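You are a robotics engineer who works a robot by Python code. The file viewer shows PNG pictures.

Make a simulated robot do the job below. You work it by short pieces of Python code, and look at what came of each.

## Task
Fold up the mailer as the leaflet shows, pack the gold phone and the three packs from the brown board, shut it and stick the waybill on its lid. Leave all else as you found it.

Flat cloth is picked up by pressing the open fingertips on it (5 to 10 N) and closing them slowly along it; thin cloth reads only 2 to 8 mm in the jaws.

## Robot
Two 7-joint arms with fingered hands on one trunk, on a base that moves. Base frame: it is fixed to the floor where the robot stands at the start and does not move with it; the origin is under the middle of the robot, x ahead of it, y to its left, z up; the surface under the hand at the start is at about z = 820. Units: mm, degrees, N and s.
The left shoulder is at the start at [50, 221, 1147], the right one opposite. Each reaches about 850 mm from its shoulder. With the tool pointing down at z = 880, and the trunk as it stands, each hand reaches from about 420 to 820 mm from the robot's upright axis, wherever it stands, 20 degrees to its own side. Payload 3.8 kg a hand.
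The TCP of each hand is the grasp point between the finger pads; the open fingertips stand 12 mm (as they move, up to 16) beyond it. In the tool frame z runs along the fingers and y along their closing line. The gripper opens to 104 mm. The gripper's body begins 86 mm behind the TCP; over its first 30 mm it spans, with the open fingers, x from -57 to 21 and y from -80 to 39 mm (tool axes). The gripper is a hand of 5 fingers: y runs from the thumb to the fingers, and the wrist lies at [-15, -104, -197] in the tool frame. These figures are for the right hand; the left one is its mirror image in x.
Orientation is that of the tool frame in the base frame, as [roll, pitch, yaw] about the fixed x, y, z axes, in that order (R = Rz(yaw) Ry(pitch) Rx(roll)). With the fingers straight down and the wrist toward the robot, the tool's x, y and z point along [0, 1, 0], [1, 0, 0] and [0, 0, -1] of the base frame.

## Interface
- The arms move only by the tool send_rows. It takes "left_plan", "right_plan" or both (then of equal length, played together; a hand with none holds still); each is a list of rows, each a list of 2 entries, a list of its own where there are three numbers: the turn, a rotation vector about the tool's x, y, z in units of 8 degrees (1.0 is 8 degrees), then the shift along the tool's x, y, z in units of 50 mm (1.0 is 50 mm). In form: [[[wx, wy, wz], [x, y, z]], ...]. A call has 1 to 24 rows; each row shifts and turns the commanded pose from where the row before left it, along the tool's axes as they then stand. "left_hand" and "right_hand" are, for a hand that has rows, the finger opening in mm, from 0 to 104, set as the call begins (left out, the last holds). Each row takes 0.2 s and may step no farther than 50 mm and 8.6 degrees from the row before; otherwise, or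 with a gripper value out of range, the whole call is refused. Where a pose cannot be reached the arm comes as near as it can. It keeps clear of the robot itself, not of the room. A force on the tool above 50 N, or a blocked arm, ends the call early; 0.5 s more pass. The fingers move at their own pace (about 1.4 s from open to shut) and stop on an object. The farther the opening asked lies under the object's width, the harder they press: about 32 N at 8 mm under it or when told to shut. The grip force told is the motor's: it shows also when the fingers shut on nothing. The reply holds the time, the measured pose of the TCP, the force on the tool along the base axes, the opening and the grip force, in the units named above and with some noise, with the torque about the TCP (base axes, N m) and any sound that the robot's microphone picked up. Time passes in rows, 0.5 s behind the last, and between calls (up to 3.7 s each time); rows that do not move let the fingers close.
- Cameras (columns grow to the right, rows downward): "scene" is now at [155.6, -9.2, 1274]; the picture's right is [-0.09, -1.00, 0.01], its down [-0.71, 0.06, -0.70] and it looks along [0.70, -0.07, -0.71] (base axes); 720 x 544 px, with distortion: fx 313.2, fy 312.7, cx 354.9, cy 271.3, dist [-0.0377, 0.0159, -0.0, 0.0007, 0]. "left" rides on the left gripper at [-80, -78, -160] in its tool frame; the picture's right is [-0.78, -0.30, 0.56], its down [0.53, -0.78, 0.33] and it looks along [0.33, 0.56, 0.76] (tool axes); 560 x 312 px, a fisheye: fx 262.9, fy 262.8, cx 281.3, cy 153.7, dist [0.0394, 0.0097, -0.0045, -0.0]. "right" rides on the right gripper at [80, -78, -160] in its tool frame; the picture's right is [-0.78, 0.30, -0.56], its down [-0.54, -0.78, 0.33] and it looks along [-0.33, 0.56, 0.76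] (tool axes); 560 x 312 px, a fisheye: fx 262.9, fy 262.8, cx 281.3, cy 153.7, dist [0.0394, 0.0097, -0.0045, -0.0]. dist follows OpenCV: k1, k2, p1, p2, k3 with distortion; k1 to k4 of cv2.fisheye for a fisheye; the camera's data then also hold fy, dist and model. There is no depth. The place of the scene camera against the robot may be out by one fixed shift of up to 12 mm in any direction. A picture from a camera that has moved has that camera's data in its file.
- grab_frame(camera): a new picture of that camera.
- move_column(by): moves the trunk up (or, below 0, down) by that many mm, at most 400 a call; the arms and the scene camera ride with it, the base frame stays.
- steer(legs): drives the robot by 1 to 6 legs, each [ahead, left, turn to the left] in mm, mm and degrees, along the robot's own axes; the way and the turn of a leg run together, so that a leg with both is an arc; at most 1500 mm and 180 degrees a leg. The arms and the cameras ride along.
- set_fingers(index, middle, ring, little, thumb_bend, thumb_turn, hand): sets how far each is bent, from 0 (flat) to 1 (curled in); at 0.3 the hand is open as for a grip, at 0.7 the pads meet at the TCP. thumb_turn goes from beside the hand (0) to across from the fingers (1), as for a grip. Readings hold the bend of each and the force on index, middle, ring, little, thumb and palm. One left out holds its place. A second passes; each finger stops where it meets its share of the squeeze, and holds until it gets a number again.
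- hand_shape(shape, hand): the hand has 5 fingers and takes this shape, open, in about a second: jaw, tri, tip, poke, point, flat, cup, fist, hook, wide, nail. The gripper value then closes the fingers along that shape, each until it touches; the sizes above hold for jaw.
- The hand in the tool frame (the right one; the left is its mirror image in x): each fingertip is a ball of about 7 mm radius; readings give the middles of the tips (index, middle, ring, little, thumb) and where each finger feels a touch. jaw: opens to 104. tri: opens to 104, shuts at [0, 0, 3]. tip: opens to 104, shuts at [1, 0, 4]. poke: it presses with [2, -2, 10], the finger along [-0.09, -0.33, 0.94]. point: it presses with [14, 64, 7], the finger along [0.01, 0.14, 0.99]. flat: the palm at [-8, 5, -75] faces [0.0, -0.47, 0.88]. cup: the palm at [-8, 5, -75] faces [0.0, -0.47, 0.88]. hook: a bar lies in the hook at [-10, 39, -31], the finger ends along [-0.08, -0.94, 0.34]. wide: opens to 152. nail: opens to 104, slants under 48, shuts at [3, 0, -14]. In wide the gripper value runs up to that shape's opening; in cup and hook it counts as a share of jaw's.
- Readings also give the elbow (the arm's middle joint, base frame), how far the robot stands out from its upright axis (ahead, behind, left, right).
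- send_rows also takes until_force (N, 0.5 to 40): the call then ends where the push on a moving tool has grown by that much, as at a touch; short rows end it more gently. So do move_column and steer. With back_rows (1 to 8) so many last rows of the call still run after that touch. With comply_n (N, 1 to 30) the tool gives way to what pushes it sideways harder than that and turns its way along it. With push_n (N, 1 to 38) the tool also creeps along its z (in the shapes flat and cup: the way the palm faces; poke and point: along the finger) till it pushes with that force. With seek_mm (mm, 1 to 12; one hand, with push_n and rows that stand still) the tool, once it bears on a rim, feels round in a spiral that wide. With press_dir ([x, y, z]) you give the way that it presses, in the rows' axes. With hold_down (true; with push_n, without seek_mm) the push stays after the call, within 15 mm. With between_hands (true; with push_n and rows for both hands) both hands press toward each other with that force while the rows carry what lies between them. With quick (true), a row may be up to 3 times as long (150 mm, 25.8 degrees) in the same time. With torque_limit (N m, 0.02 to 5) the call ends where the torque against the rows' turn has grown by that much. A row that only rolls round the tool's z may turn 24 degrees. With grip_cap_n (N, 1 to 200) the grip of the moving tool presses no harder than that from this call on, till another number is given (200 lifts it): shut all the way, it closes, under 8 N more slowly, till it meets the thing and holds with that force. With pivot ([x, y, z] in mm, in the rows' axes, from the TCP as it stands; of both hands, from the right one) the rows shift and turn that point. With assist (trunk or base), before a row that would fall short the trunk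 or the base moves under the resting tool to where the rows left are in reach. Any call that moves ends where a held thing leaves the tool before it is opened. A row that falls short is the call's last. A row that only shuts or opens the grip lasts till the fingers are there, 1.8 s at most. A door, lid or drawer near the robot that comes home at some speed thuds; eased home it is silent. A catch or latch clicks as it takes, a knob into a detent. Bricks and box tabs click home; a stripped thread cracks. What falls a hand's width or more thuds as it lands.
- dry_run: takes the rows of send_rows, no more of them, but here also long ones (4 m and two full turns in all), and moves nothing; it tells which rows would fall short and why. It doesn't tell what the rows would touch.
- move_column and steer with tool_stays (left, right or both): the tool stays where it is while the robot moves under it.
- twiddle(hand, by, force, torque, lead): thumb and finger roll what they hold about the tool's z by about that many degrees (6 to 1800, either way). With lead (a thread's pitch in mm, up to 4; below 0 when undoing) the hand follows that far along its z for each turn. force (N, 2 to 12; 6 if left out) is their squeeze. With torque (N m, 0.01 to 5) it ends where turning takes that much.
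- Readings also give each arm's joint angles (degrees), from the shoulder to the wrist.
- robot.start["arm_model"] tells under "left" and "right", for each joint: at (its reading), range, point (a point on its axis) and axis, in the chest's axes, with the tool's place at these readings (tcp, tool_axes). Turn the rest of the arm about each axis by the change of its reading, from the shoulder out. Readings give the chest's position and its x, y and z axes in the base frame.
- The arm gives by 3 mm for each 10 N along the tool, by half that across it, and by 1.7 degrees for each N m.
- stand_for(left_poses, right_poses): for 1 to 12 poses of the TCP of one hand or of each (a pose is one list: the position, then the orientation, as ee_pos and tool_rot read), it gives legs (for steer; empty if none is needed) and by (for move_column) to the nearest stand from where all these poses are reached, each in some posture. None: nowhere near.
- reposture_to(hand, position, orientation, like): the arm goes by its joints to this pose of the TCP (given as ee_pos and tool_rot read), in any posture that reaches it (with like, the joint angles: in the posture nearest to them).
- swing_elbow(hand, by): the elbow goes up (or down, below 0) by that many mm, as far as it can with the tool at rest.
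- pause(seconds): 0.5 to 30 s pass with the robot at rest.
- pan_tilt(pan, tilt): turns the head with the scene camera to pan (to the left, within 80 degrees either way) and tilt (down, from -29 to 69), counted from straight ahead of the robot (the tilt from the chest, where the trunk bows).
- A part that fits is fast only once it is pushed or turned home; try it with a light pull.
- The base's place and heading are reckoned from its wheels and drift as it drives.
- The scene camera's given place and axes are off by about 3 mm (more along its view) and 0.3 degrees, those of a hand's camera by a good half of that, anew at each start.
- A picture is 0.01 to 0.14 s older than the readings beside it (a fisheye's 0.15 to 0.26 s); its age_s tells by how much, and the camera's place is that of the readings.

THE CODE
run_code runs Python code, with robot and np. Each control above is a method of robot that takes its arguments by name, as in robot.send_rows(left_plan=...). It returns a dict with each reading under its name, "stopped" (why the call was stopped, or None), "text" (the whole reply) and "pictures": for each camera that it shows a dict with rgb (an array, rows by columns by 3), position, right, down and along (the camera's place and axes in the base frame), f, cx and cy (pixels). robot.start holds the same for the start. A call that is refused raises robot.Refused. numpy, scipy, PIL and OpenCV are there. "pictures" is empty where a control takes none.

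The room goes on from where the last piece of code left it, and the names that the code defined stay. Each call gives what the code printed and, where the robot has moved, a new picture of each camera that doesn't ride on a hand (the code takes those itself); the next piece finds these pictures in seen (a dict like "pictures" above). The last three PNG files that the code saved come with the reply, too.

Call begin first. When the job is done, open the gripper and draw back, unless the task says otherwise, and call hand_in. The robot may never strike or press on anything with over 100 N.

Request:
begin()

```text
The code runs in /workdir/runs/start0.
time_s: 0.0
left_ee_pos: [596.9, 39.7, 1091.3]
left_tool_rot: [-179.9, 0.0, 90.0]
left_ft_force: [0.0, 0.2, 0.4]
left_moment: [0.01, -0.03, -0.01]
left_finger_gap: 103.7
left_gripper_force: 0.1
left_shape: jaw
left_bend: [0.3, 0.3, 0.3, 0.3, 0.3, 0.97]
left_finger forces: [0.0, 0.1, 0.0, 0.0, 0.0, 0.0]
left_fingertips: [[-6.1, 58.0, 3.1], [11.1, 59.1, 4.3], [28.5, 59.6, -0.2], [43.2, 57.2, -19.1], [0.0, -59.4, 2.1]]
left_joint angles: [75.2, 3.2, -31.8, 86.4, 18.9, -110.2, 33.7]
left_elbow: [329.1, 222.9, 1056.7]
right_ee_pos: [451.9, -412.5, 1033.9]
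right_tool_rot: [179.9, 0.0, 89.9]
right_ft_force: [-0.7, -0.7, -0.5]
right_moment: [-0.01, 0.01, 0.0]
right_finger_gap: 103.5
right_gripper_force: 0.1
right_shape: jaw
right_bend: [0.3, 0.3, 0.3, 0.3, 0.3, 0.97]
right_finger forces: [0.0, 0.0, 0.1, 0.0, 0.0, 0.1]
right_fingertips: [[5.5, 57.8, 3.0], [-11.5, 58.6, 3.7], [-27.6, 59.1, 0.2], [-43.0, 57.1, -18.6], [0.0, -60.0, 1.7]]
right_joint angles: [34.7, 114.6, -24.4, 118.1, 98.4, -48.4, 21.7]
right_elbow: [25.0, -491.5, 1261.3]
trunk travel left (down, up): [-225.0, 231.0]
robot x, y, heading: [2.2, -1.4, -0.1]
stands out: [673.0, 324.0, 291.0, 564.0]
chest position: [9.9, 0.1, 1151.0]
chest axes: [[0.99, 0.0, -0.1411], [0.0, 1.0, 0.0001], [0.1411, -0.0001, 0.99]]
head pan, tilt: [-5.4, 37.4]
at 0 s; pictures: scene
```

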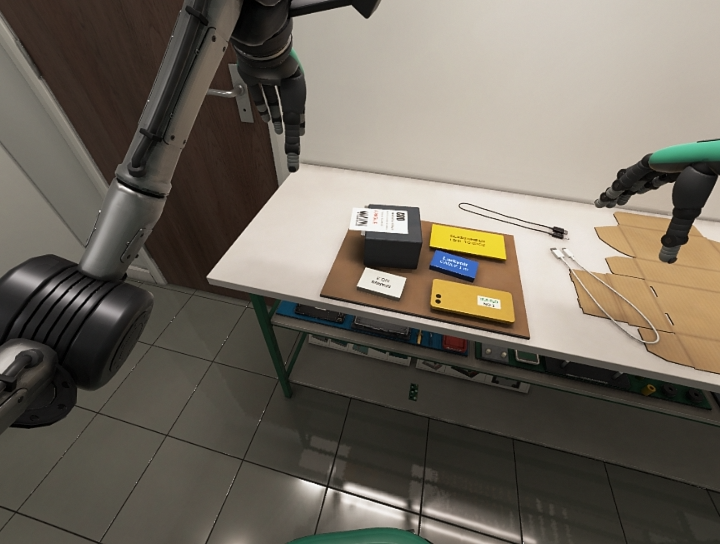

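```python
from PIL import Image
import json, cv2
print(robot.start.keys())
print(robot.start['arm_model'])
def save(p,name,scale=1):
    im=Image.fromarray(p['rgb'])
    if scale!=1: im=im.resize((int(im.width*scale),int(im.height*scale)),Image.LANCZOS)
    im.save(name)
r=robot.pan_tilt(pan=-45,tilt=40)
print(r['text'])
p=robot.grab_frame(camera='scene')
print(p.keys(), p['pictures']['scene'].keys())
save(p['pictures']['scene'],'a.png',2)
p=robot.grab_frame(camera='right'); save(p['pictures']['right'],'r.png',2)
p=robot.grab_frame(camera='left'); save(p['pictures']['left'],'l.png',2)
```

```text
dict_keys(['stopped', 'text', 'time_s', 'left_ee_pos', 'left_tool_rot', 'left_ft_force', 'left_moment', 'left_finger_gap', 'left_gripper_force', 'left_shape', 'left_bend', 'left_finger forces', 'left_fingertips', 'left_joint angles', 'left_elbow', 'right_ee_pos', 'right_tool_rot', 'right_ft_force', 'right_moment', 'right_finger_gap', 'right_gripper_force', 'right_shape', 'right_bend', 'right_finger forces', 'right_fingertips', 'right_joint angles', 'right_elbow', 'trunk travel left (down, up)', 'robot x, y, heading', 'stands out', 'chest position', 'chest axes', 'head pan, tilt', 'pictures', 'arm_model'])
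{'left': {'at': [75.16, 3.23, -31.77, 86.38, 18.94, -110.19, 33.73], 'range': [[-66.0, 170.0], [-23.0, 147.0], [-147.0, 147.0], [2.0, 144.0], [-164.0, 164.0], [-115.0, 115.0], [-172.0, 172.0]], 'point': [[39.7, 152.2, 0.2], [39.7, 221.2, 0.2], [124.3, 226.2, -22.2], [328.8, 222.1, -50.3], [389.0, 170.1, 24.2], [457.4, 53.9, 201.9], [496.4, 53.9, 163.1]], 'axis': [[0.0, -1.0, 0.0001], [0.2559, 0.0001, 0.9667], [-0.9652, -0.0563, 0.2555], [-0.0884, -0.8489, -0.5212], [-0.3067, 0.521, -0.7966], [-0.3912, -0.8319, -0.3935], [-0.7085, -0.0007, 0.7057]], 'slides': [False, False, False, False, False, False, False], 'tcp': [588.7, 39.0, 21.3], 'tool_axes': [[-0.0008, 1.0, 0.0001], [0.99, 0.0008, 0.1412], [0.1412, 0.0002, -0.99]]}, 'right': {'at': [34.7, 114.55, -24.44, 118.08, 98.39, -48.4, 21.68], 'range': [[-66.0, 170.0], [-23.0, 147.0], [-147.0, 147.0], [2.0, 144.0], [-164.0, 164.0], [-115.0, 115.0], [-172.0, 172.0]], 'point': [[39.7, -152.0, 0.2], [39.7, -221.0, 0.3], [19.0, -300.7, 30.2], [-0.9, -491.7, 106.2], [107.1, -488.8, 120.5], [321.4, -427.1, 125.8], [360.4, -427.1, 87.0]], 'axis': [[0.0, -1.0, 0.0001], [-0.822, 0.0, -0.5695], [-0.2366, -0.9096, 0.3416], [-0.1315, 0.3784, 0.9163], [0.9607, 0.2764, 0.0237], [0.2609, -0.9292, 0.2618], [0.7085, 0.0001, -0.7057]], 'slides': [False, False, False, False, False, False, False], 'tcp': [452.6, -412.1, -54.7], 'tool_axes': [[-0.0002, 1.0, -0.0001], [0.99, 0.0002, 0.1411], [0.1411, -0.0001, -0.99]]}}
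time_s: 1.5
left_ee_pos: [596.9, 39.7, 1091.3]
left_tool_rot: [-179.9, 0.0, 90.0]
left_ft_force: [0.6, -0.9, -0.3]
left_moment: [-0.01, -0.03, -0.02]
left_finger_gap: 103.7
left_gripper_force: 0.1
left_shape: jaw
left_bend: [0.3, 0.3, 0.3, 0.3, 0.3, 0.97]
left_finger forces: [0.1, 0.0, 0.1, 0.1, 0.1, 0.0]
left_fingertips: [[-6.1, 58.0, 3.1], [11.1, 59.1, 4.3], [28.5, 59.6, -0.2], [43.2, 57.2, -19.1], [0.0, -59.4, 2.1]]
left_joint angles: [75.2, 3.2, -31.8, 86.4, 18.9, -110.2, 33.7]
left_elbow: [329.1, 222.9, 1056.7]
right_ee_pos: [451.8, -412.5, 1033.9]
right_tool_rot: [179.9, 0.0, 89.9]
right_ft_force: [0.2, 0.6, 0.3]
right_moment: [0.0, 0.0, 0.01]
right_finger_gap: 103.5
right_gripper_force: 0.1
right_shape: jaw
right_bend: [0.3, 0.3, 0.3, 0.3, 0.3, 0.97]
right_finger forces: [0.0, 0.0, 0.0, 0.0, 0.0, 0.0]
right_fingertips: [[5.5, 57.8, 3.0], [-11.5, 58.6, 3.7], [-27.6, 59.1, 0.2], [-43.0, 57.1, -18.6], [0.0, -60.0, 1.7]]
right_joint angles: [34.7, 114.5, -24.4, 118.1, 98.4, -48.4, 21.7]
right_elbow: [25.0, -491.5, 1261.3]
trunk travel left (down, up): [-225.0, 231.0]
robot x, y, heading: [2.2, -1.4, -0.1]
stands out: [673.0, 324.0, 291.0, 564.0]
chest position: [9.9, 0.1, 1151.0]
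chest axes: [[0.99, 0.0, -0.141], [0.0, 1.0, 0.0001], [0.141, -0.0001, 0.99]]
head pan, tilt: [-45.1, 40.0]
dict_keys(['stopped', 'text', 'taken', 'pictures']) dict_keys(['position', 'right', 'down', 'along', 'f', 'cx', 'cy', 'fy', 'dist', 'model', 'age_s', 'rgb'])
at 1 s; pictures: scene, a.png, r.png, l.png
```

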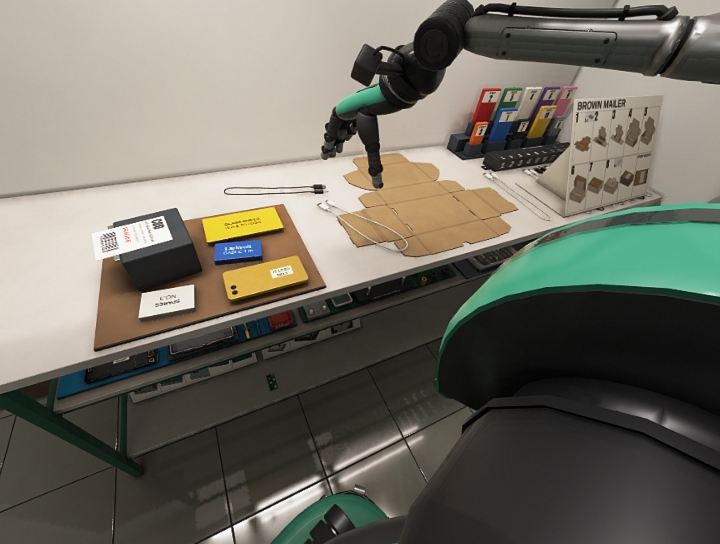

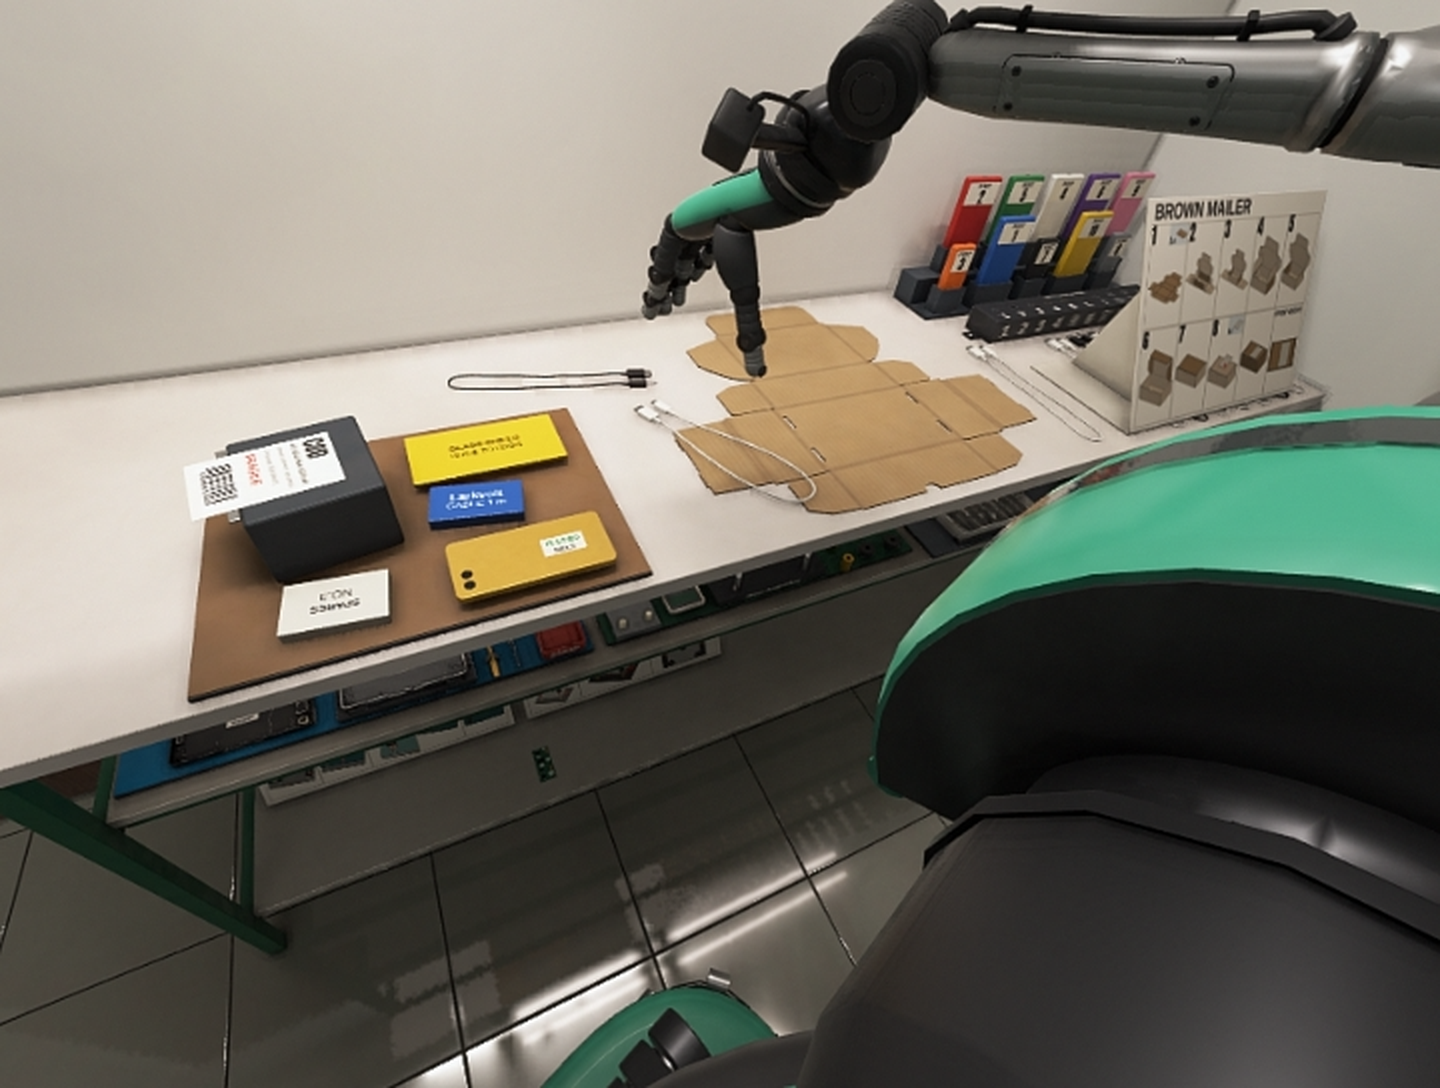

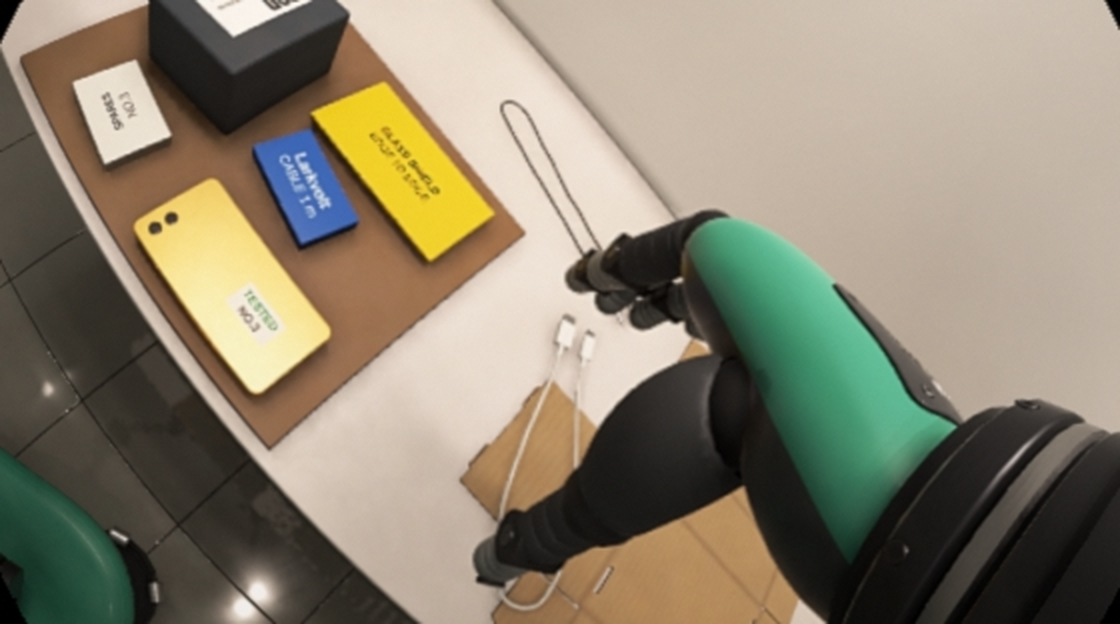

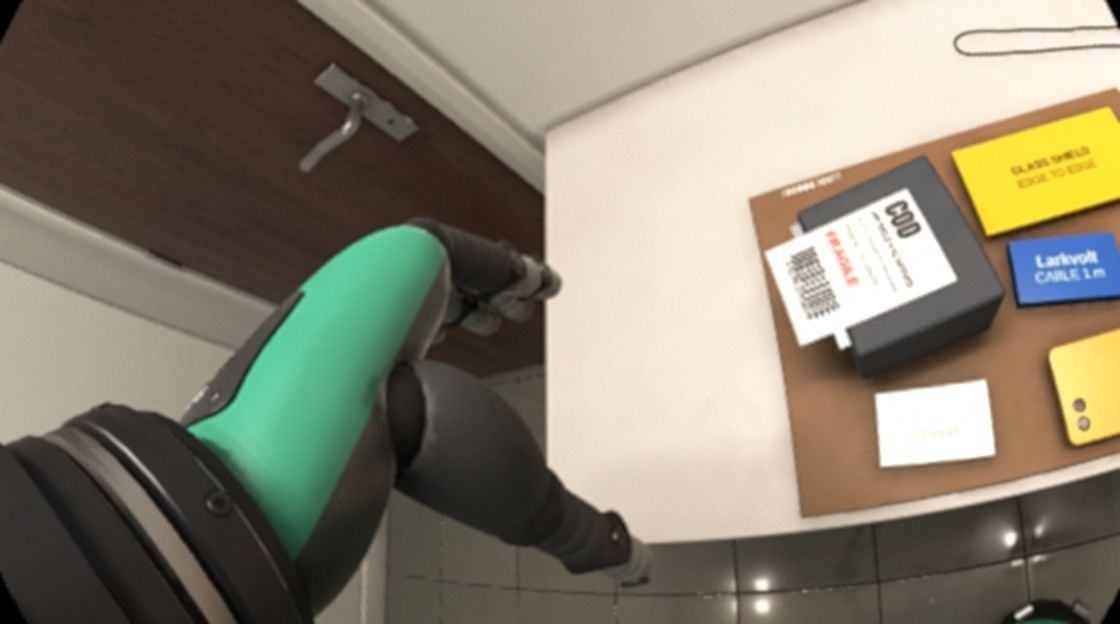

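```python
from scipy.spatial.transform import Rotation as Rot
from PIL import ImageDraw
def camR(p): return np.array([p['right'],p['down'],p['along']],float)
def K(p): return np.array([[p['f'],0,p['cx']],[0,p.get('fy',p['f']),p['cy']],[0,0,1.]])
def isfish(p): return 'fish' in str(p.get('model',''))
def proj(p,P):
    P=np.asarray(P,float).reshape(-1,3)
    c=(P-np.array(p['position']))@camR(p).T
    d=np.array(p['dist'],float)
    if isfish(p):
        r=np.hypot(c[:,0],c[:,1]); th=np.arctan2(r,c[:,2])
        td=th*(1+d[0]*th**2+d[1]*th**4+d[2]*th**6+d[3]*th**8)
        td=np.where(th>1.5,10,td)
        x=c[:,0]/np.maximum(r,1e-9)*td; y=c[:,1]/np.maximum(r,1e-9)*td
    else:
        z=np.where(c[:,2]>1e-3,c[:,2],1e-3)
        a=c[:,0]/z;b=c[:,1]/z;r2=a*a+b*b
        k=1+d[0]*r2+d[1]*r2**2+d[4]*r2**3
        x=a*k+2*d[2]*a*b+d[3]*(r2+2*a*a); y=b*k+d[2]*(r2+2*b*b)+2*d[3]*a*b
    return np.stack([p['f']*x+p['cx'],p.get('fy',p['f'])*y+p['cy']],1)
def ray(p,uv):
    uv=np.asarray(uv,float).reshape(-1,1,2); d=np.array(p['dist'],float)
    if isfish(p):
        x=(uv[:,0,0]-p['cx'])/p['f']; y=(uv[:,0,1]-p['cy'])/p.get('fy',p['f'])
        td=np.hypot(x,y); th=td.copy()
        for i in range(30):
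            th=td/(1+d[0]*th**2+d[1]*th**4+d[2]*th**6+d[3]*th**8)
        v=np.stack([x/np.maximum(td,1e-9)*np.sin(th),y/np.maximum(td,1e-9)*np.sin(th),np.cos(th)],1)
    else:
        n=cv2.undistortPointsIter(uv,K(p),d,None,None,(3,50,1e-8)).reshape(-1,2)
        v=np.c_[n,np.ones(len(n))]
    v=v@camR(p); return v/np.linalg.norm(v,axis=1,keepdims=True)
def unproj(p,uv,z):
    v=ray(p,uv); o=np.array(p['position'],float)
    t=(z-o[2])/v[:,2]
    return o+v*t[:,None]
def tri(obs):
    A=np.zeros((3,3));b=np.zeros(3)
    for p,uv in obs:
        v=ray(p,uv)[0];o=np.array(p['position'],float);M=np.eye(3)-np.outer(v,v);A+=M;b+=M@o
    X=np.linalg.solve(A,b)
    return X,[np.round(proj(p,X)[0]-np.array(uv),1) for p,uv in obs]
def warp(p,O,U,V,w,h):
    # pixel (i,j) -> O+i*U+j*V
    ii,jj=np.meshgrid(np.arange(w),np.arange(h))
    P=np.array(O,float)+ii[...,None]*np.array(U,float)+jj[...,None]*np.array(V,float)
    uv=proj(p,P.reshape(-1,3)).reshape(h,w,2).astype(np.float32)
    return cv2.remap(p['rgb'],uv[...,0],uv[...,1],cv2.INTER_CUBIC)
def ortho(p,z,x0,x1,y0,y1,s=2,name=None,grid=50):
    # up = +x, left=+y
    w=int((y1-y0)*s);h=int((x1-x0)*s)
    im=Image.fromarray(warp(p,[x1,y1,z],[0,-1/s,0],[-1/s,0,0],w,h))
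    d=ImageDraw.Draw(im,'RGBA')
    if grid:
        for x in range(int(np.ceil(x0/grid))*grid,int(x1)+1,grid):
            j=(x1-x)*s; d.line([(0,j),(w,j)],fill=(0,0,255,60)); d.text((2,j+1),str(x),fill=(255,0,0,255))
        for y in range(int(np.ceil(y0/grid))*grid,int(y1)+1,grid):
            i=(y1-y)*s; d.line([(i,0),(i,h)],fill=(0,0,255,60)); d.text((i+2,2),str(y),fill=(255,0,0,255))
    if name: im.save(name)
    return im
def grab(c): return robot.grab_frame(camera=c)['pictures'][c]
def crop(p,box,name,s=4):
    im=Image.fromarray(p['rgb']).crop(box); im=im.resize((int(im.width*s),int(im.height*s)),Image.BICUBIC); im.save(name); return im
ps=grab('scene')
ortho(ps,820,150,850,-1250,300,s=1,name='o.png',grid=100)
```

```text
at 1 s; pictures: o.png
```

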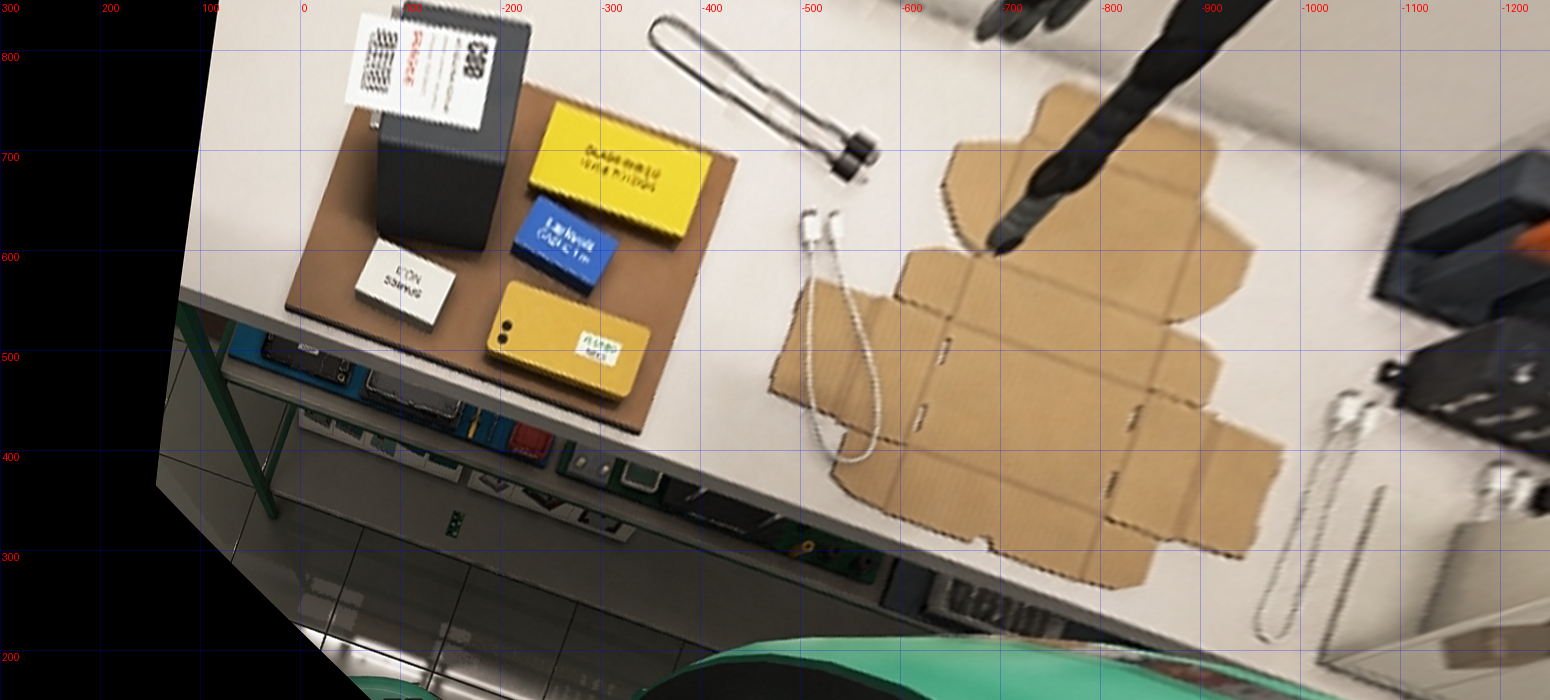

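```python
S={'r':robot.start}
def upd(r):
    if 'left_ee_pos' in r: S['r']=r
    return r
def pose(h):
    r=S['r']; return np.array(r[h+'_ee_pos'],float), Rot.from_euler('xyz',r[h+'_tool_rot'],degrees=True).as_matrix()
def eul(R): return Rot.from_matrix(R).as_euler('xyz',degrees=True)
def Rz(a): return Rot.from_euler('z',a,degrees=True).as_matrix()
def Rx(a): return Rot.from_euler('x',a,degrees=True).as_matrix()
def Ry(a): return Rot.from_euler('y',a,degrees=True).as_matrix()
def Rax(ax,a): 
    ax=np.array(ax,float); return Rot.from_rotvec(ax/np.linalg.norm(ax)*np.radians(a)).as_matrix()
RD=np.array([[0,1,0],[1,0,0],[0,0,-1.]]).T
def interp(p0,R0,p1,R1,n):
    rv=Rot.from_matrix(R0.T@R1).as_rotvec()
    return [(p0+(p1-p0)*k/n, R0@Rot.from_rotvec(rv*k/n).as_matrix()) for k in range(1,n+1)]
def nsteps(p0,R0,p1,R1,step=40,ang=7.5):
    return max(1,int(np.ceil(max(np.linalg.norm(p1-p0)/step,np.degrees(Rot.from_matrix(R0.T@R1).magnitude())/ang)-1e-6)))
def rows_from(p0,R0,poses):
    rows=[]
    for p,R in poses:
        w=np.degrees(Rot.from_matrix(R0.T@R).as_rotvec())/8
        t=R0.T@(p-p0)/50
        rows.append([[float(x) for x in w],[float(x) for x in t]]); p0,R0=p,R
    return rows
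def brief(r,hs=('left','right')):
    print('t',r.get('time_s'),'stopped:',r['stopped'])
    for h in hs:
        print(' ',h,r[h+'_ee_pos'],r[h+'_tool_rot'],'F',r[h+'_ft_force'],'M',r[h+'_moment'],'gap',r[h+'_finger_gap'],'gf',r[h+'_gripper_force'],'ff',r[h+'_finger forces'])
    for l in r['text'].split('\n'):
        k=l.split(':')[0]
        if not (k.startswith('left_') or k.startswith('right_') or k in('time_s','trunk travel left (down, up)','robot x, y, heading','stands out','chest position','chest axes','head pan, tilt')) : print('  >',l)
def go0(h,p,R=None,grip=None,step=40,ang=7.5,**kw):
    p0,R0=pose(h); p=np.array(p,float); R=R0 if R is None else R
    rows=rows_from(p0,R0,interp(p0,R0,p,R,nsteps(p0,R0,p,R,step,ang)))
    for i in range(0,len(rows),24):
        a={h+'_plan':rows[i:i+24]}
        if grip is not None: a[h+'_hand']=grip
        r=upd(robot.send_rows(**a,**kw))
        if r['stopped']: break
    brief(r,(h,)); return r
upd(robot.pause(seconds=0.5))
r=go0('right',[430,-300,1130],RD)
r=go0('left',[450,250,1130],RD)
print(r['text'])
```

```text
t 3.3 stopped: None
  right [429.4, -301.8, 1130.5] [179.9, 0.0, 89.9] F [-1.1, -0.2, 0.2] M [0.03, -0.01, 0.06] gap 103.6 gf 0.1 ff [0.0, 0.1, 0.0, 0.1, 0.0, 0.1]
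  > right joints allow a turn about the tool's z of: [120.0, -160.0]
t 5.9 stopped: None
  left [450.1, 248.3, 1128.2] [-179.9, 0.0, 90.0] F [0.4, -0.5, 0.4] M [0.03, 0.0, 0.01] gap 103.7 gf 0.0 ff [0.0, 0.1, 0.0, 0.1, 0.0, 0.1]
  > left joints allow a turn about the tool's z of: [160.0, -140.0]
time_s: 5.9
left_ee_pos: [450.1, 248.3, 1128.2]
left_tool_rot: [-179.9, 0.0, 90.0]
left_ft_force: [0.4, -0.5, 0.4]
left_moment: [0.03, 0.0, 0.01]
left_finger_gap: 103.7
left_gripper_force: 0.0
left_shape: jaw
left_bend: [0.3, 0.3, 0.3, 0.3, 0.3, 0.97]
left_finger forces: [0.0, 0.1, 0.0, 0.1, 0.0, 0.1]
left_fingertips: [[-6.1, 58.0, 3.1], [11.1, 59.1, 4.3], [28.5, 59.6, -0.2], [43.2, 57.2, -19.1], [0.0, -59.4, 2.1]]
left_joint angles: [73.9, 59.8, -27.7, 123.6, 70.0, -107.9, 45.0]
left_elbow: [204.3, 466.2, 1106.9]
right_ee_pos: [429.5, -301.6, 1130.5]
right_tool_rot: [179.9, 0.0, 89.9]
right_ft_force: [0.5, 1.0, -0.3]
right_moment: [-0.01, 0.03, 0.0]
right_finger_gap: 103.6
right_gripper_force: 0.1
right_shape: jaw
right_bend: [0.3, 0.3, 0.3, 0.3, 0.3, 0.97]
right_finger forces: [0.0, 0.0, 0.0, 0.0, 0.0, 0.0]
right_fingertips: [[5.5, 57.8, 3.0], [-11.5, 58.6, 3.7], [-27.6, 59.1, 0.2], [-43.0, 57.1, -18.6], [0.0, -60.0, 1.7]]
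right_joint angles: [24.8, 121.0, 5.5, 124.8, 106.4, -60.4, 37.5]
right_elbow: [35.3, -469.3, 1304.5]
left joints allow a turn about the tool's z of: [160.0, -140.0]
trunk travel left (down, up): [-225.0, 231.0]
robot x, y, heading: [2.2, -1.4, -0.1]
stands out: [525.0, 324.0, 546.0, 550.0]
chest position: [10.6, -0.0, 1153.4]
chest axes: [[0.9902, 0.0001, -0.1395], [0.0, 1.0, 0.0001], [0.1395, -0.0001, 0.9902]]
head pan, tilt: [-45.1, 40.0]
at 6 s; pictures: scene
```

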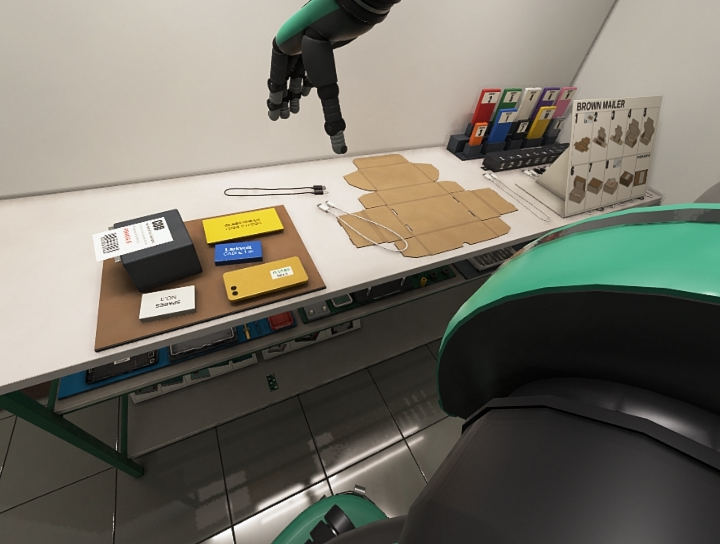

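```python
upd(robot.pan_tilt(pan=-80,tilt=20)); save(grab('scene'),'a.png',1)
upd(robot.pan_tilt(pan=-20,tilt=69)); save(grab('scene'),'b.png',1)
upd(robot.pan_tilt(pan=-70,tilt=30))
```

```text
at 11 s; pictures: scene, a.png, b.png
```

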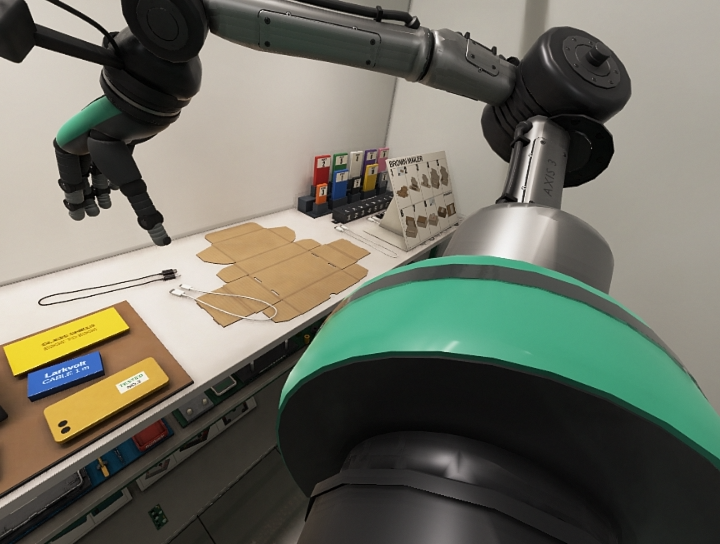

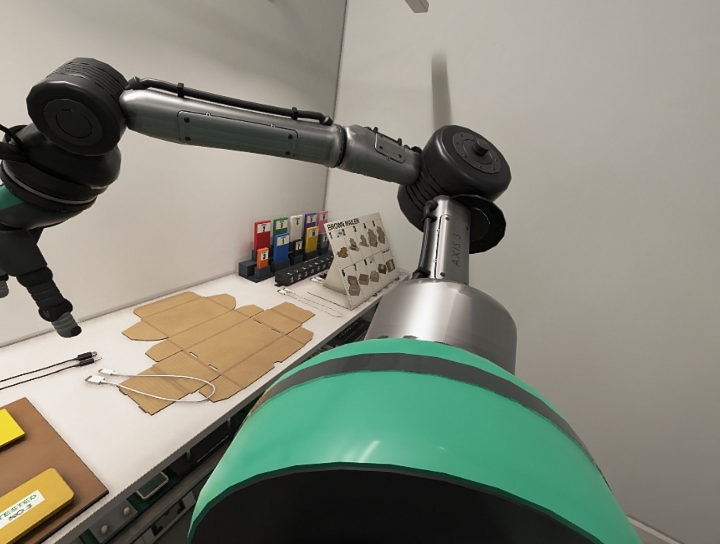

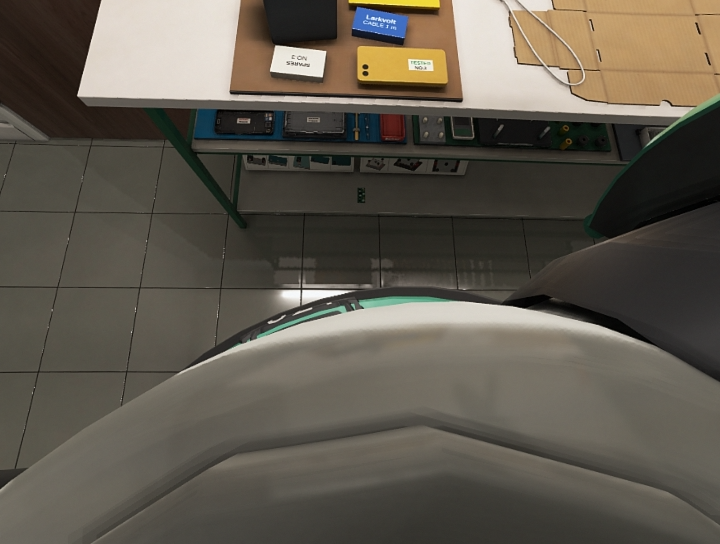

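```python
r=upd(robot.steer(legs=[[0,0,-19.7],[0,-540,0]])); print(r['text'])
upd(robot.pan_tilt(pan=-35,tilt=30)); p=grab('scene'); save(p,'a.png',2)
```

```text
time_s: 19.1
left_ee_pos: [373.6, -292.2, 1129.8]
left_tool_rot: [-180.0, -0.1, 71.0]
left_ft_force: [0.1, -0.3, -1.2]
left_moment: [-0.01, 0.01, 0.02]
left_finger_gap: 103.7
left_gripper_force: 0.1
left_shape: jaw
left_bend: [0.3, 0.3, 0.3, 0.3, 0.3, 0.97]
left_finger forces: [0.1, 0.0, 0.0, 0.1, 0.0, 0.0]
left_fingertips: [[-6.1, 58.0, 3.1], [11.1, 59.1, 4.3], [28.5, 59.6, -0.2], [43.2, 57.2, -19.1], [0.0, -59.4, 2.1]]
left_joint angles: [73.9, 59.8, -27.7, 123.6, 70.0, -107.9, 45.0]
left_elbow: [215.3, -8.0, 1110.1]
right_ee_pos: [176.6, -805.2, 1129.8]
right_tool_rot: [-180.0, 0.0, 71.1]
right_ft_force: [0.1, 0.4, -0.3]
right_moment: [0.02, -0.01, 0.02]
right_finger_gap: 103.6
right_gripper_force: 0.0
right_shape: jaw
right_bend: [0.3, 0.3, 0.3, 0.3, 0.3, 0.97]
right_finger forces: [0.0, 0.0, 0.1, 0.0, 0.0, 0.0]
right_fingertips: [[5.5, 57.8, 3.0], [-11.5, 58.6, 3.7], [-27.6, 59.1, 0.2], [-43.0, 57.1, -18.6], [0.0, -60.0, 1.7]]
right_joint angles: [24.8, 121.0, 5.5, 124.8, 106.3, -60.3, 37.5]
right_elbow: [-252.7, -835.9, 1303.8]
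trunk travel left (down, up): [-226.0, 230.0]
robot x, y, heading: [-132.8, -383.3, -18.8]
stands out: [525.0, 358.0, 546.0, 550.0]
chest position: [-121.9, -387.0, 1154.4]
chest axes: [[0.9366, -0.3215, -0.1394], [0.3247, 0.9458, 0.0], [0.1318, -0.0453, 0.9902]]
head pan, tilt: [-69.9, 30.0]
stops so far: 1
stopped in leg 2: the robot was blocked (the scanner: something stands in the base's way); the commanded pose is now the measured one
at 21 s; pictures: scene, a.png
```

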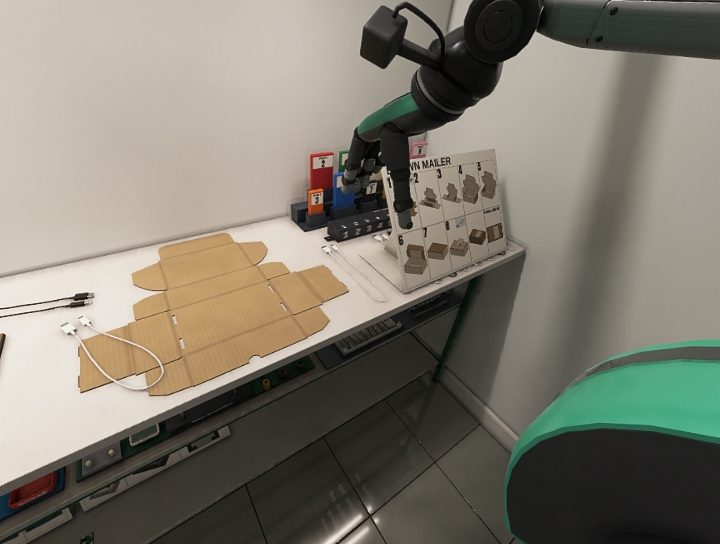

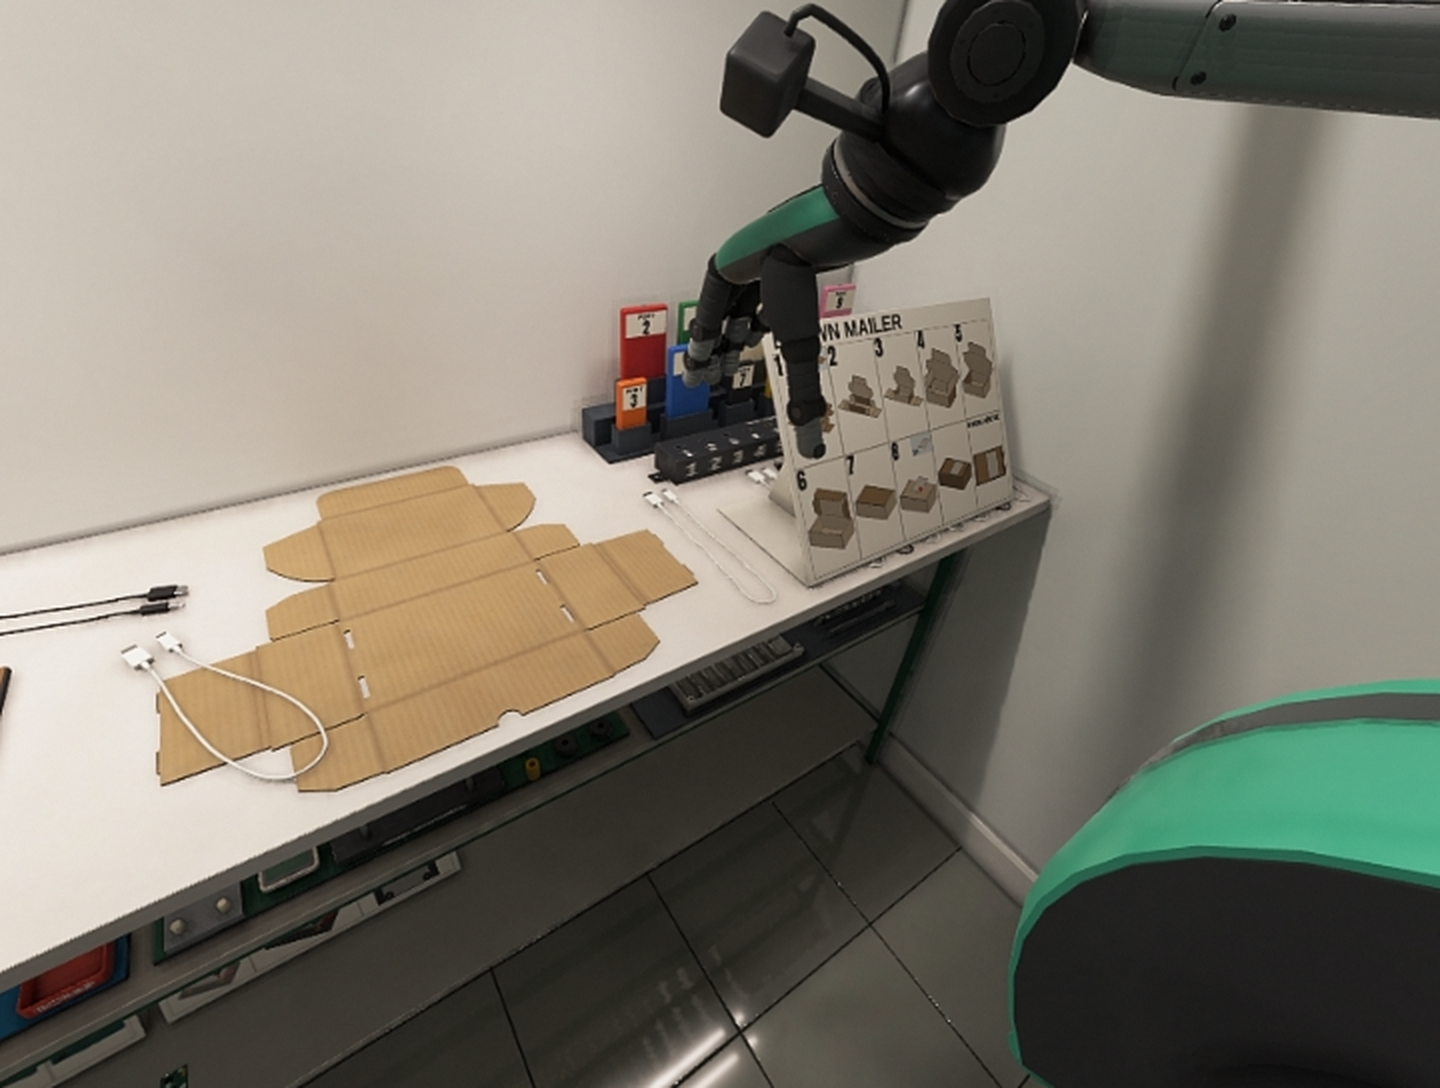

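```python
save(grab('right'),'r.png',2); save(grab('left'),'l.png',2)
upd(robot.pan_tilt(pan=-80,tilt=60)); save(grab('scene'),'a.png',1)
upd(robot.pan_tilt(pan=80,tilt=30))
```

```text
at 25 s; pictures: scene, r.png, l.png, a.png
```

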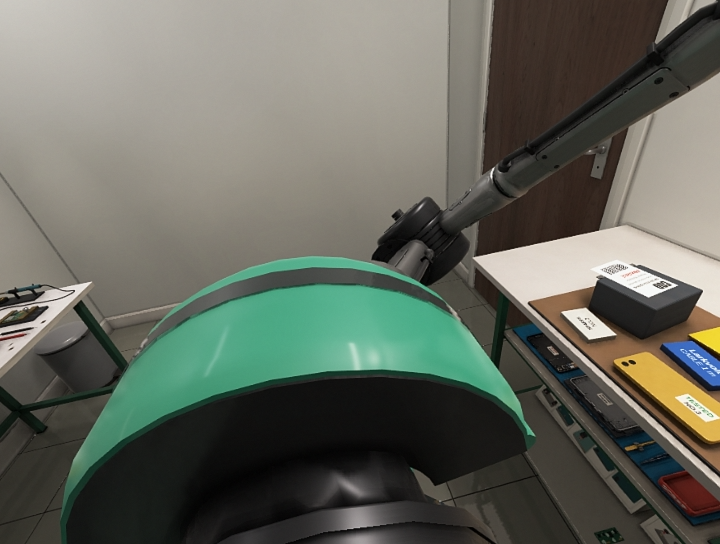

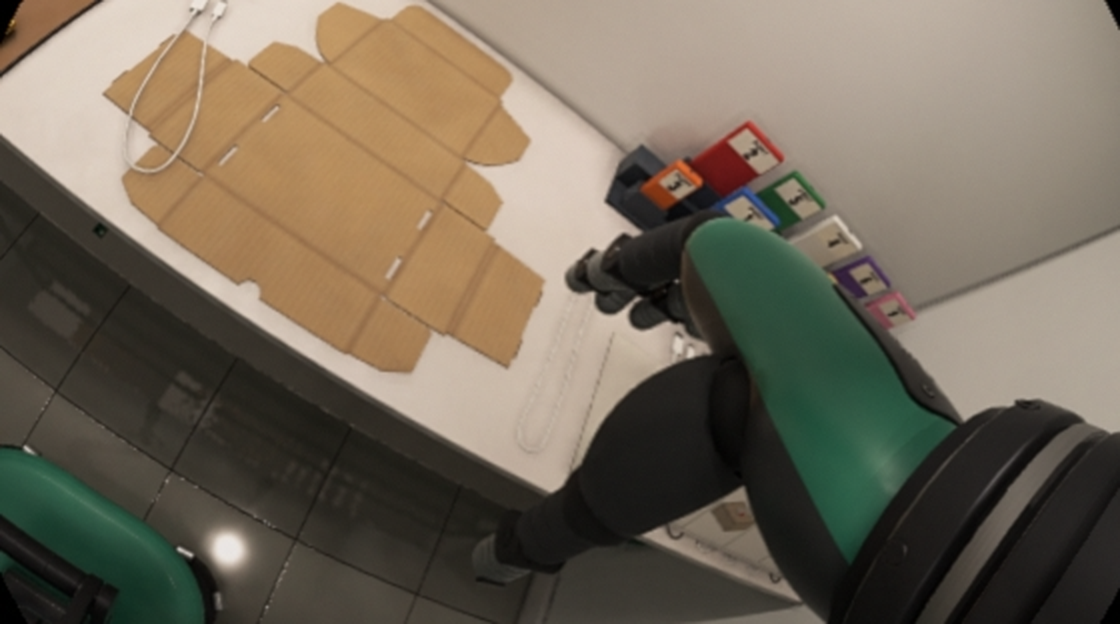

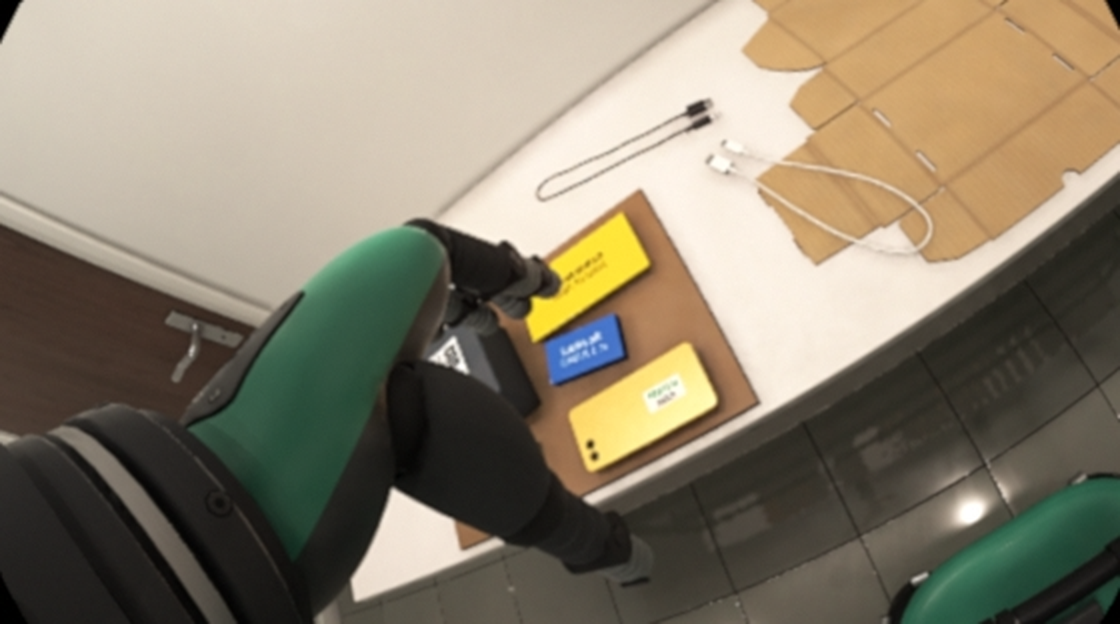

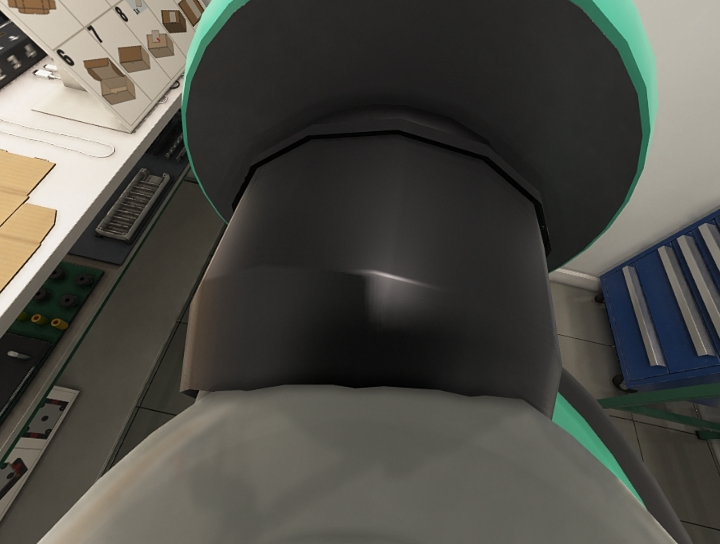

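```python
upd(robot.pan_tilt(pan=-80,tilt=60)); pa=grab('scene')
TH=-19.7
def toT(P): return (Rz(-TH)@np.asarray(P,float).reshape(-1,3).T).T
for uv in [(700,435),(620,390),(600,298),(555,280)]: print(uv,toT(unproj(pa,uv,0)).round())
upd(robot.pan_tilt(pan=0,tilt=55)); pb=grab('scene'); save(pb,'a.png',2)
print(toT([-132.8,-383.3,0]))
```

```text
(700, 435) [[-1535.  -797.     0.]]
(620, 390) [[-1210.  -911.     0.]]
(600, 298) [[-1213. -1363.     0.]]
(555, 280) [[ -975. -1407.     0.]]
[[   4.1813242  -405.63191015    0.        ]]
at 30 s; pictures: scene, a.png
```

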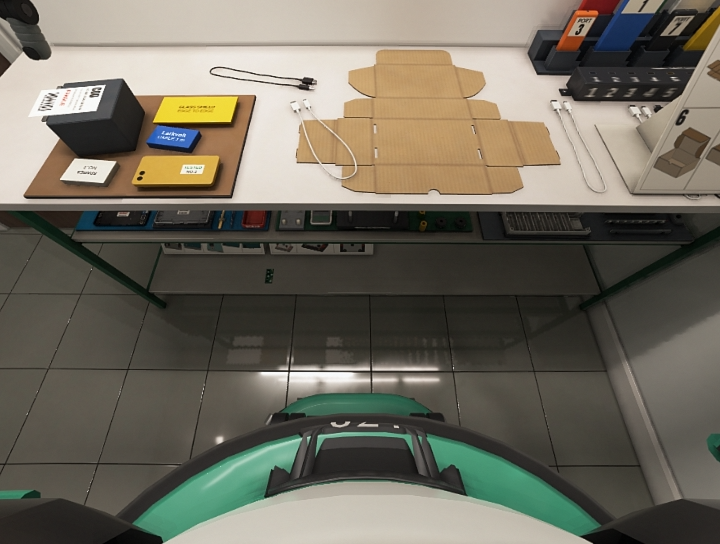

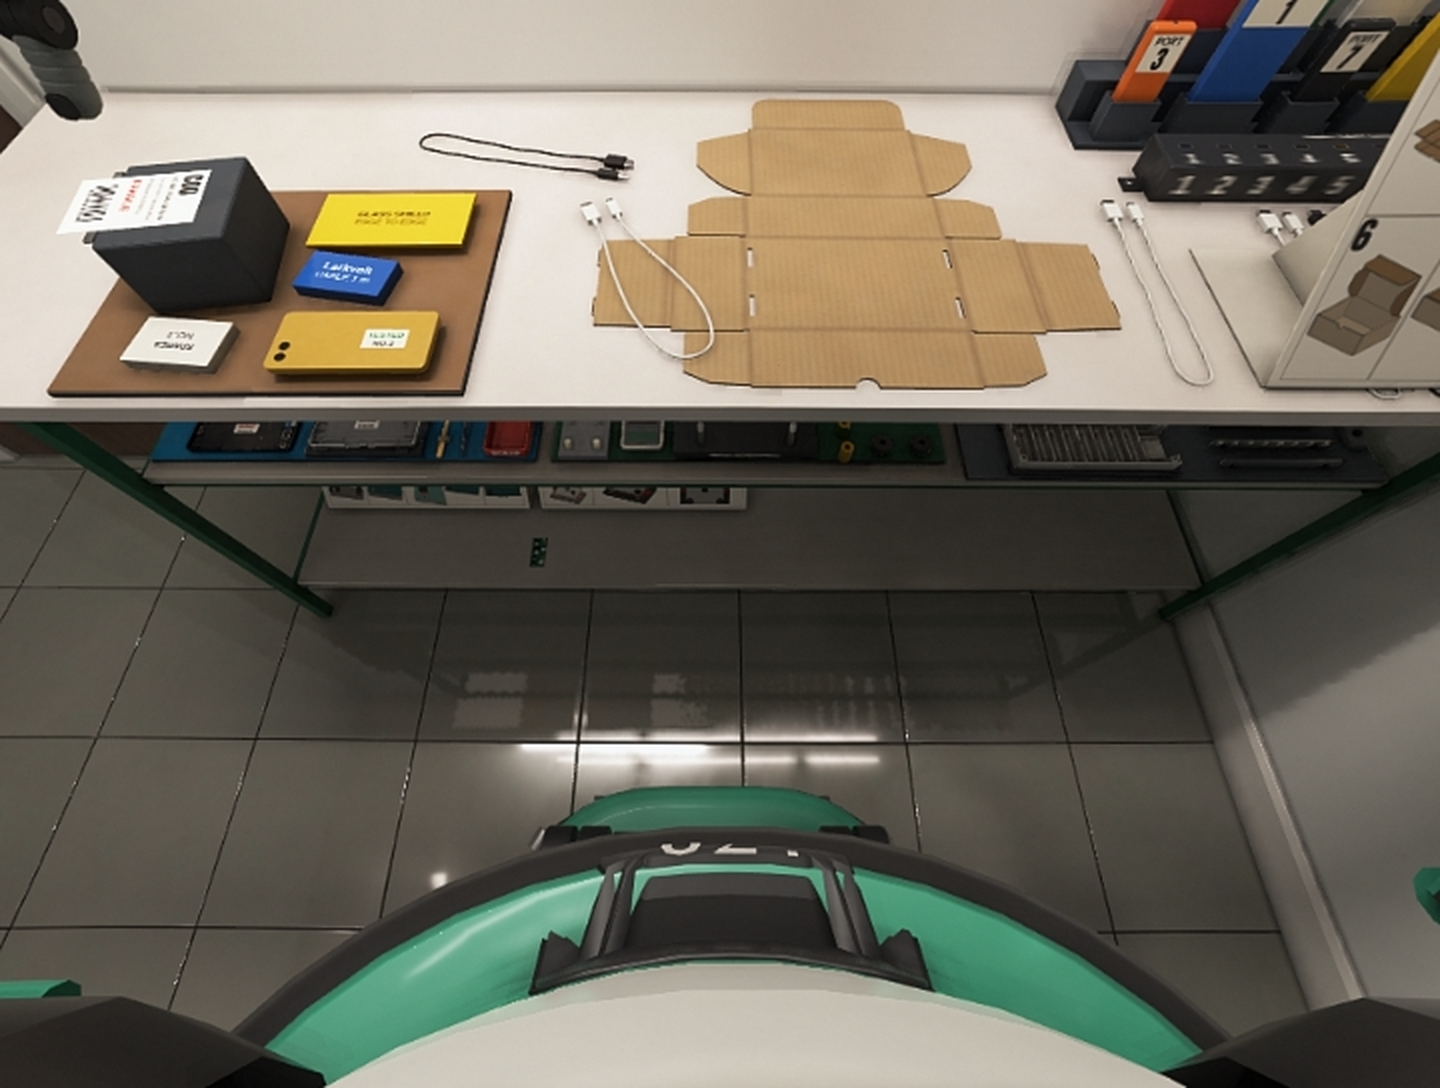

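```python
TH=-19.0
MT=Rz(-TH)
def toT(P): return np.asarray(P,float)@MT.T
def fromT(P): return np.asarray(P,float)@MT
def pose(h):
    r=S['r']; return MT@np.array(r[h+'_ee_pos'],float), MT@Rot.from_euler('xyz',r[h+'_tool_rot'],degrees=True).as_matrix()
def picT(p):
    q=dict(p)
    for k in('position','right','down','along'): q[k]=MT@np.array(p[k],float)
    return q
def grab(c): return picT(robot.grab_frame(camera=c)['pictures'][c])
def force(h): return MT@np.array(S['r'][h+'_ft_force'],float)
np.set_printoptions(suppress=True,precision=2,linewidth=160)
def brief(r,hs=('left','right')):
    print('t',r.get('time_s'),'stopped:',r['stopped'])
    for h in hs:
        p,R=pose(h)
        print(' ',h,p.round(1),eul(R).round(1),'F',force(h).round(1),'M',(MT@np.array(r[h+'_moment'])).round(2),'gap',r[h+'_finger_gap'],'gf',r[h+'_gripper_force'],'ff',r[h+'_finger forces'])
    for l in r['text'].split('\n'):
        k=l.split(':')[0]
        if 'joints allow' in k: continue
        if not (k.startswith('left_') or k.startswith('right_') or k in('time_s','trunk travel left (down, up)','robot x, y, heading','stands out','chest position','chest axes','head pan, tilt','stops so far')) : print('  >',l)
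def base():
    b=S['r']['robot x, y, heading']; return toT([b[0],b[1],0])[:2].round(1), round(b[2]-TH,1)
print(base(), pose('right'))
p,R=pose('right')
r=go0('right',[300,-800,1130],Rz(-100)@RD)
save(grab('right'),'r.png',2)
```

```text
(array([  -0.8, -405.7]), 0.2) (array([ 429.13, -703.84, 1129.8 ]), array([[-0.,  1., -0.],
       [ 1.,  0., -0.],
       [ 0., -0., -1.]]))
t 32.9 stopped: None
  right [ 300.5 -802.1 1131.3] [179.8  -0.1 -10.1] F [0.7 0.2 0.3] M [0.03 0.01 0.01] gap 103.6 gf 0.0 ff [0.0, 0.1, 0.1, 0.0, 0.0, 0.0]
at 33 s; pictures: scene, r.png
```

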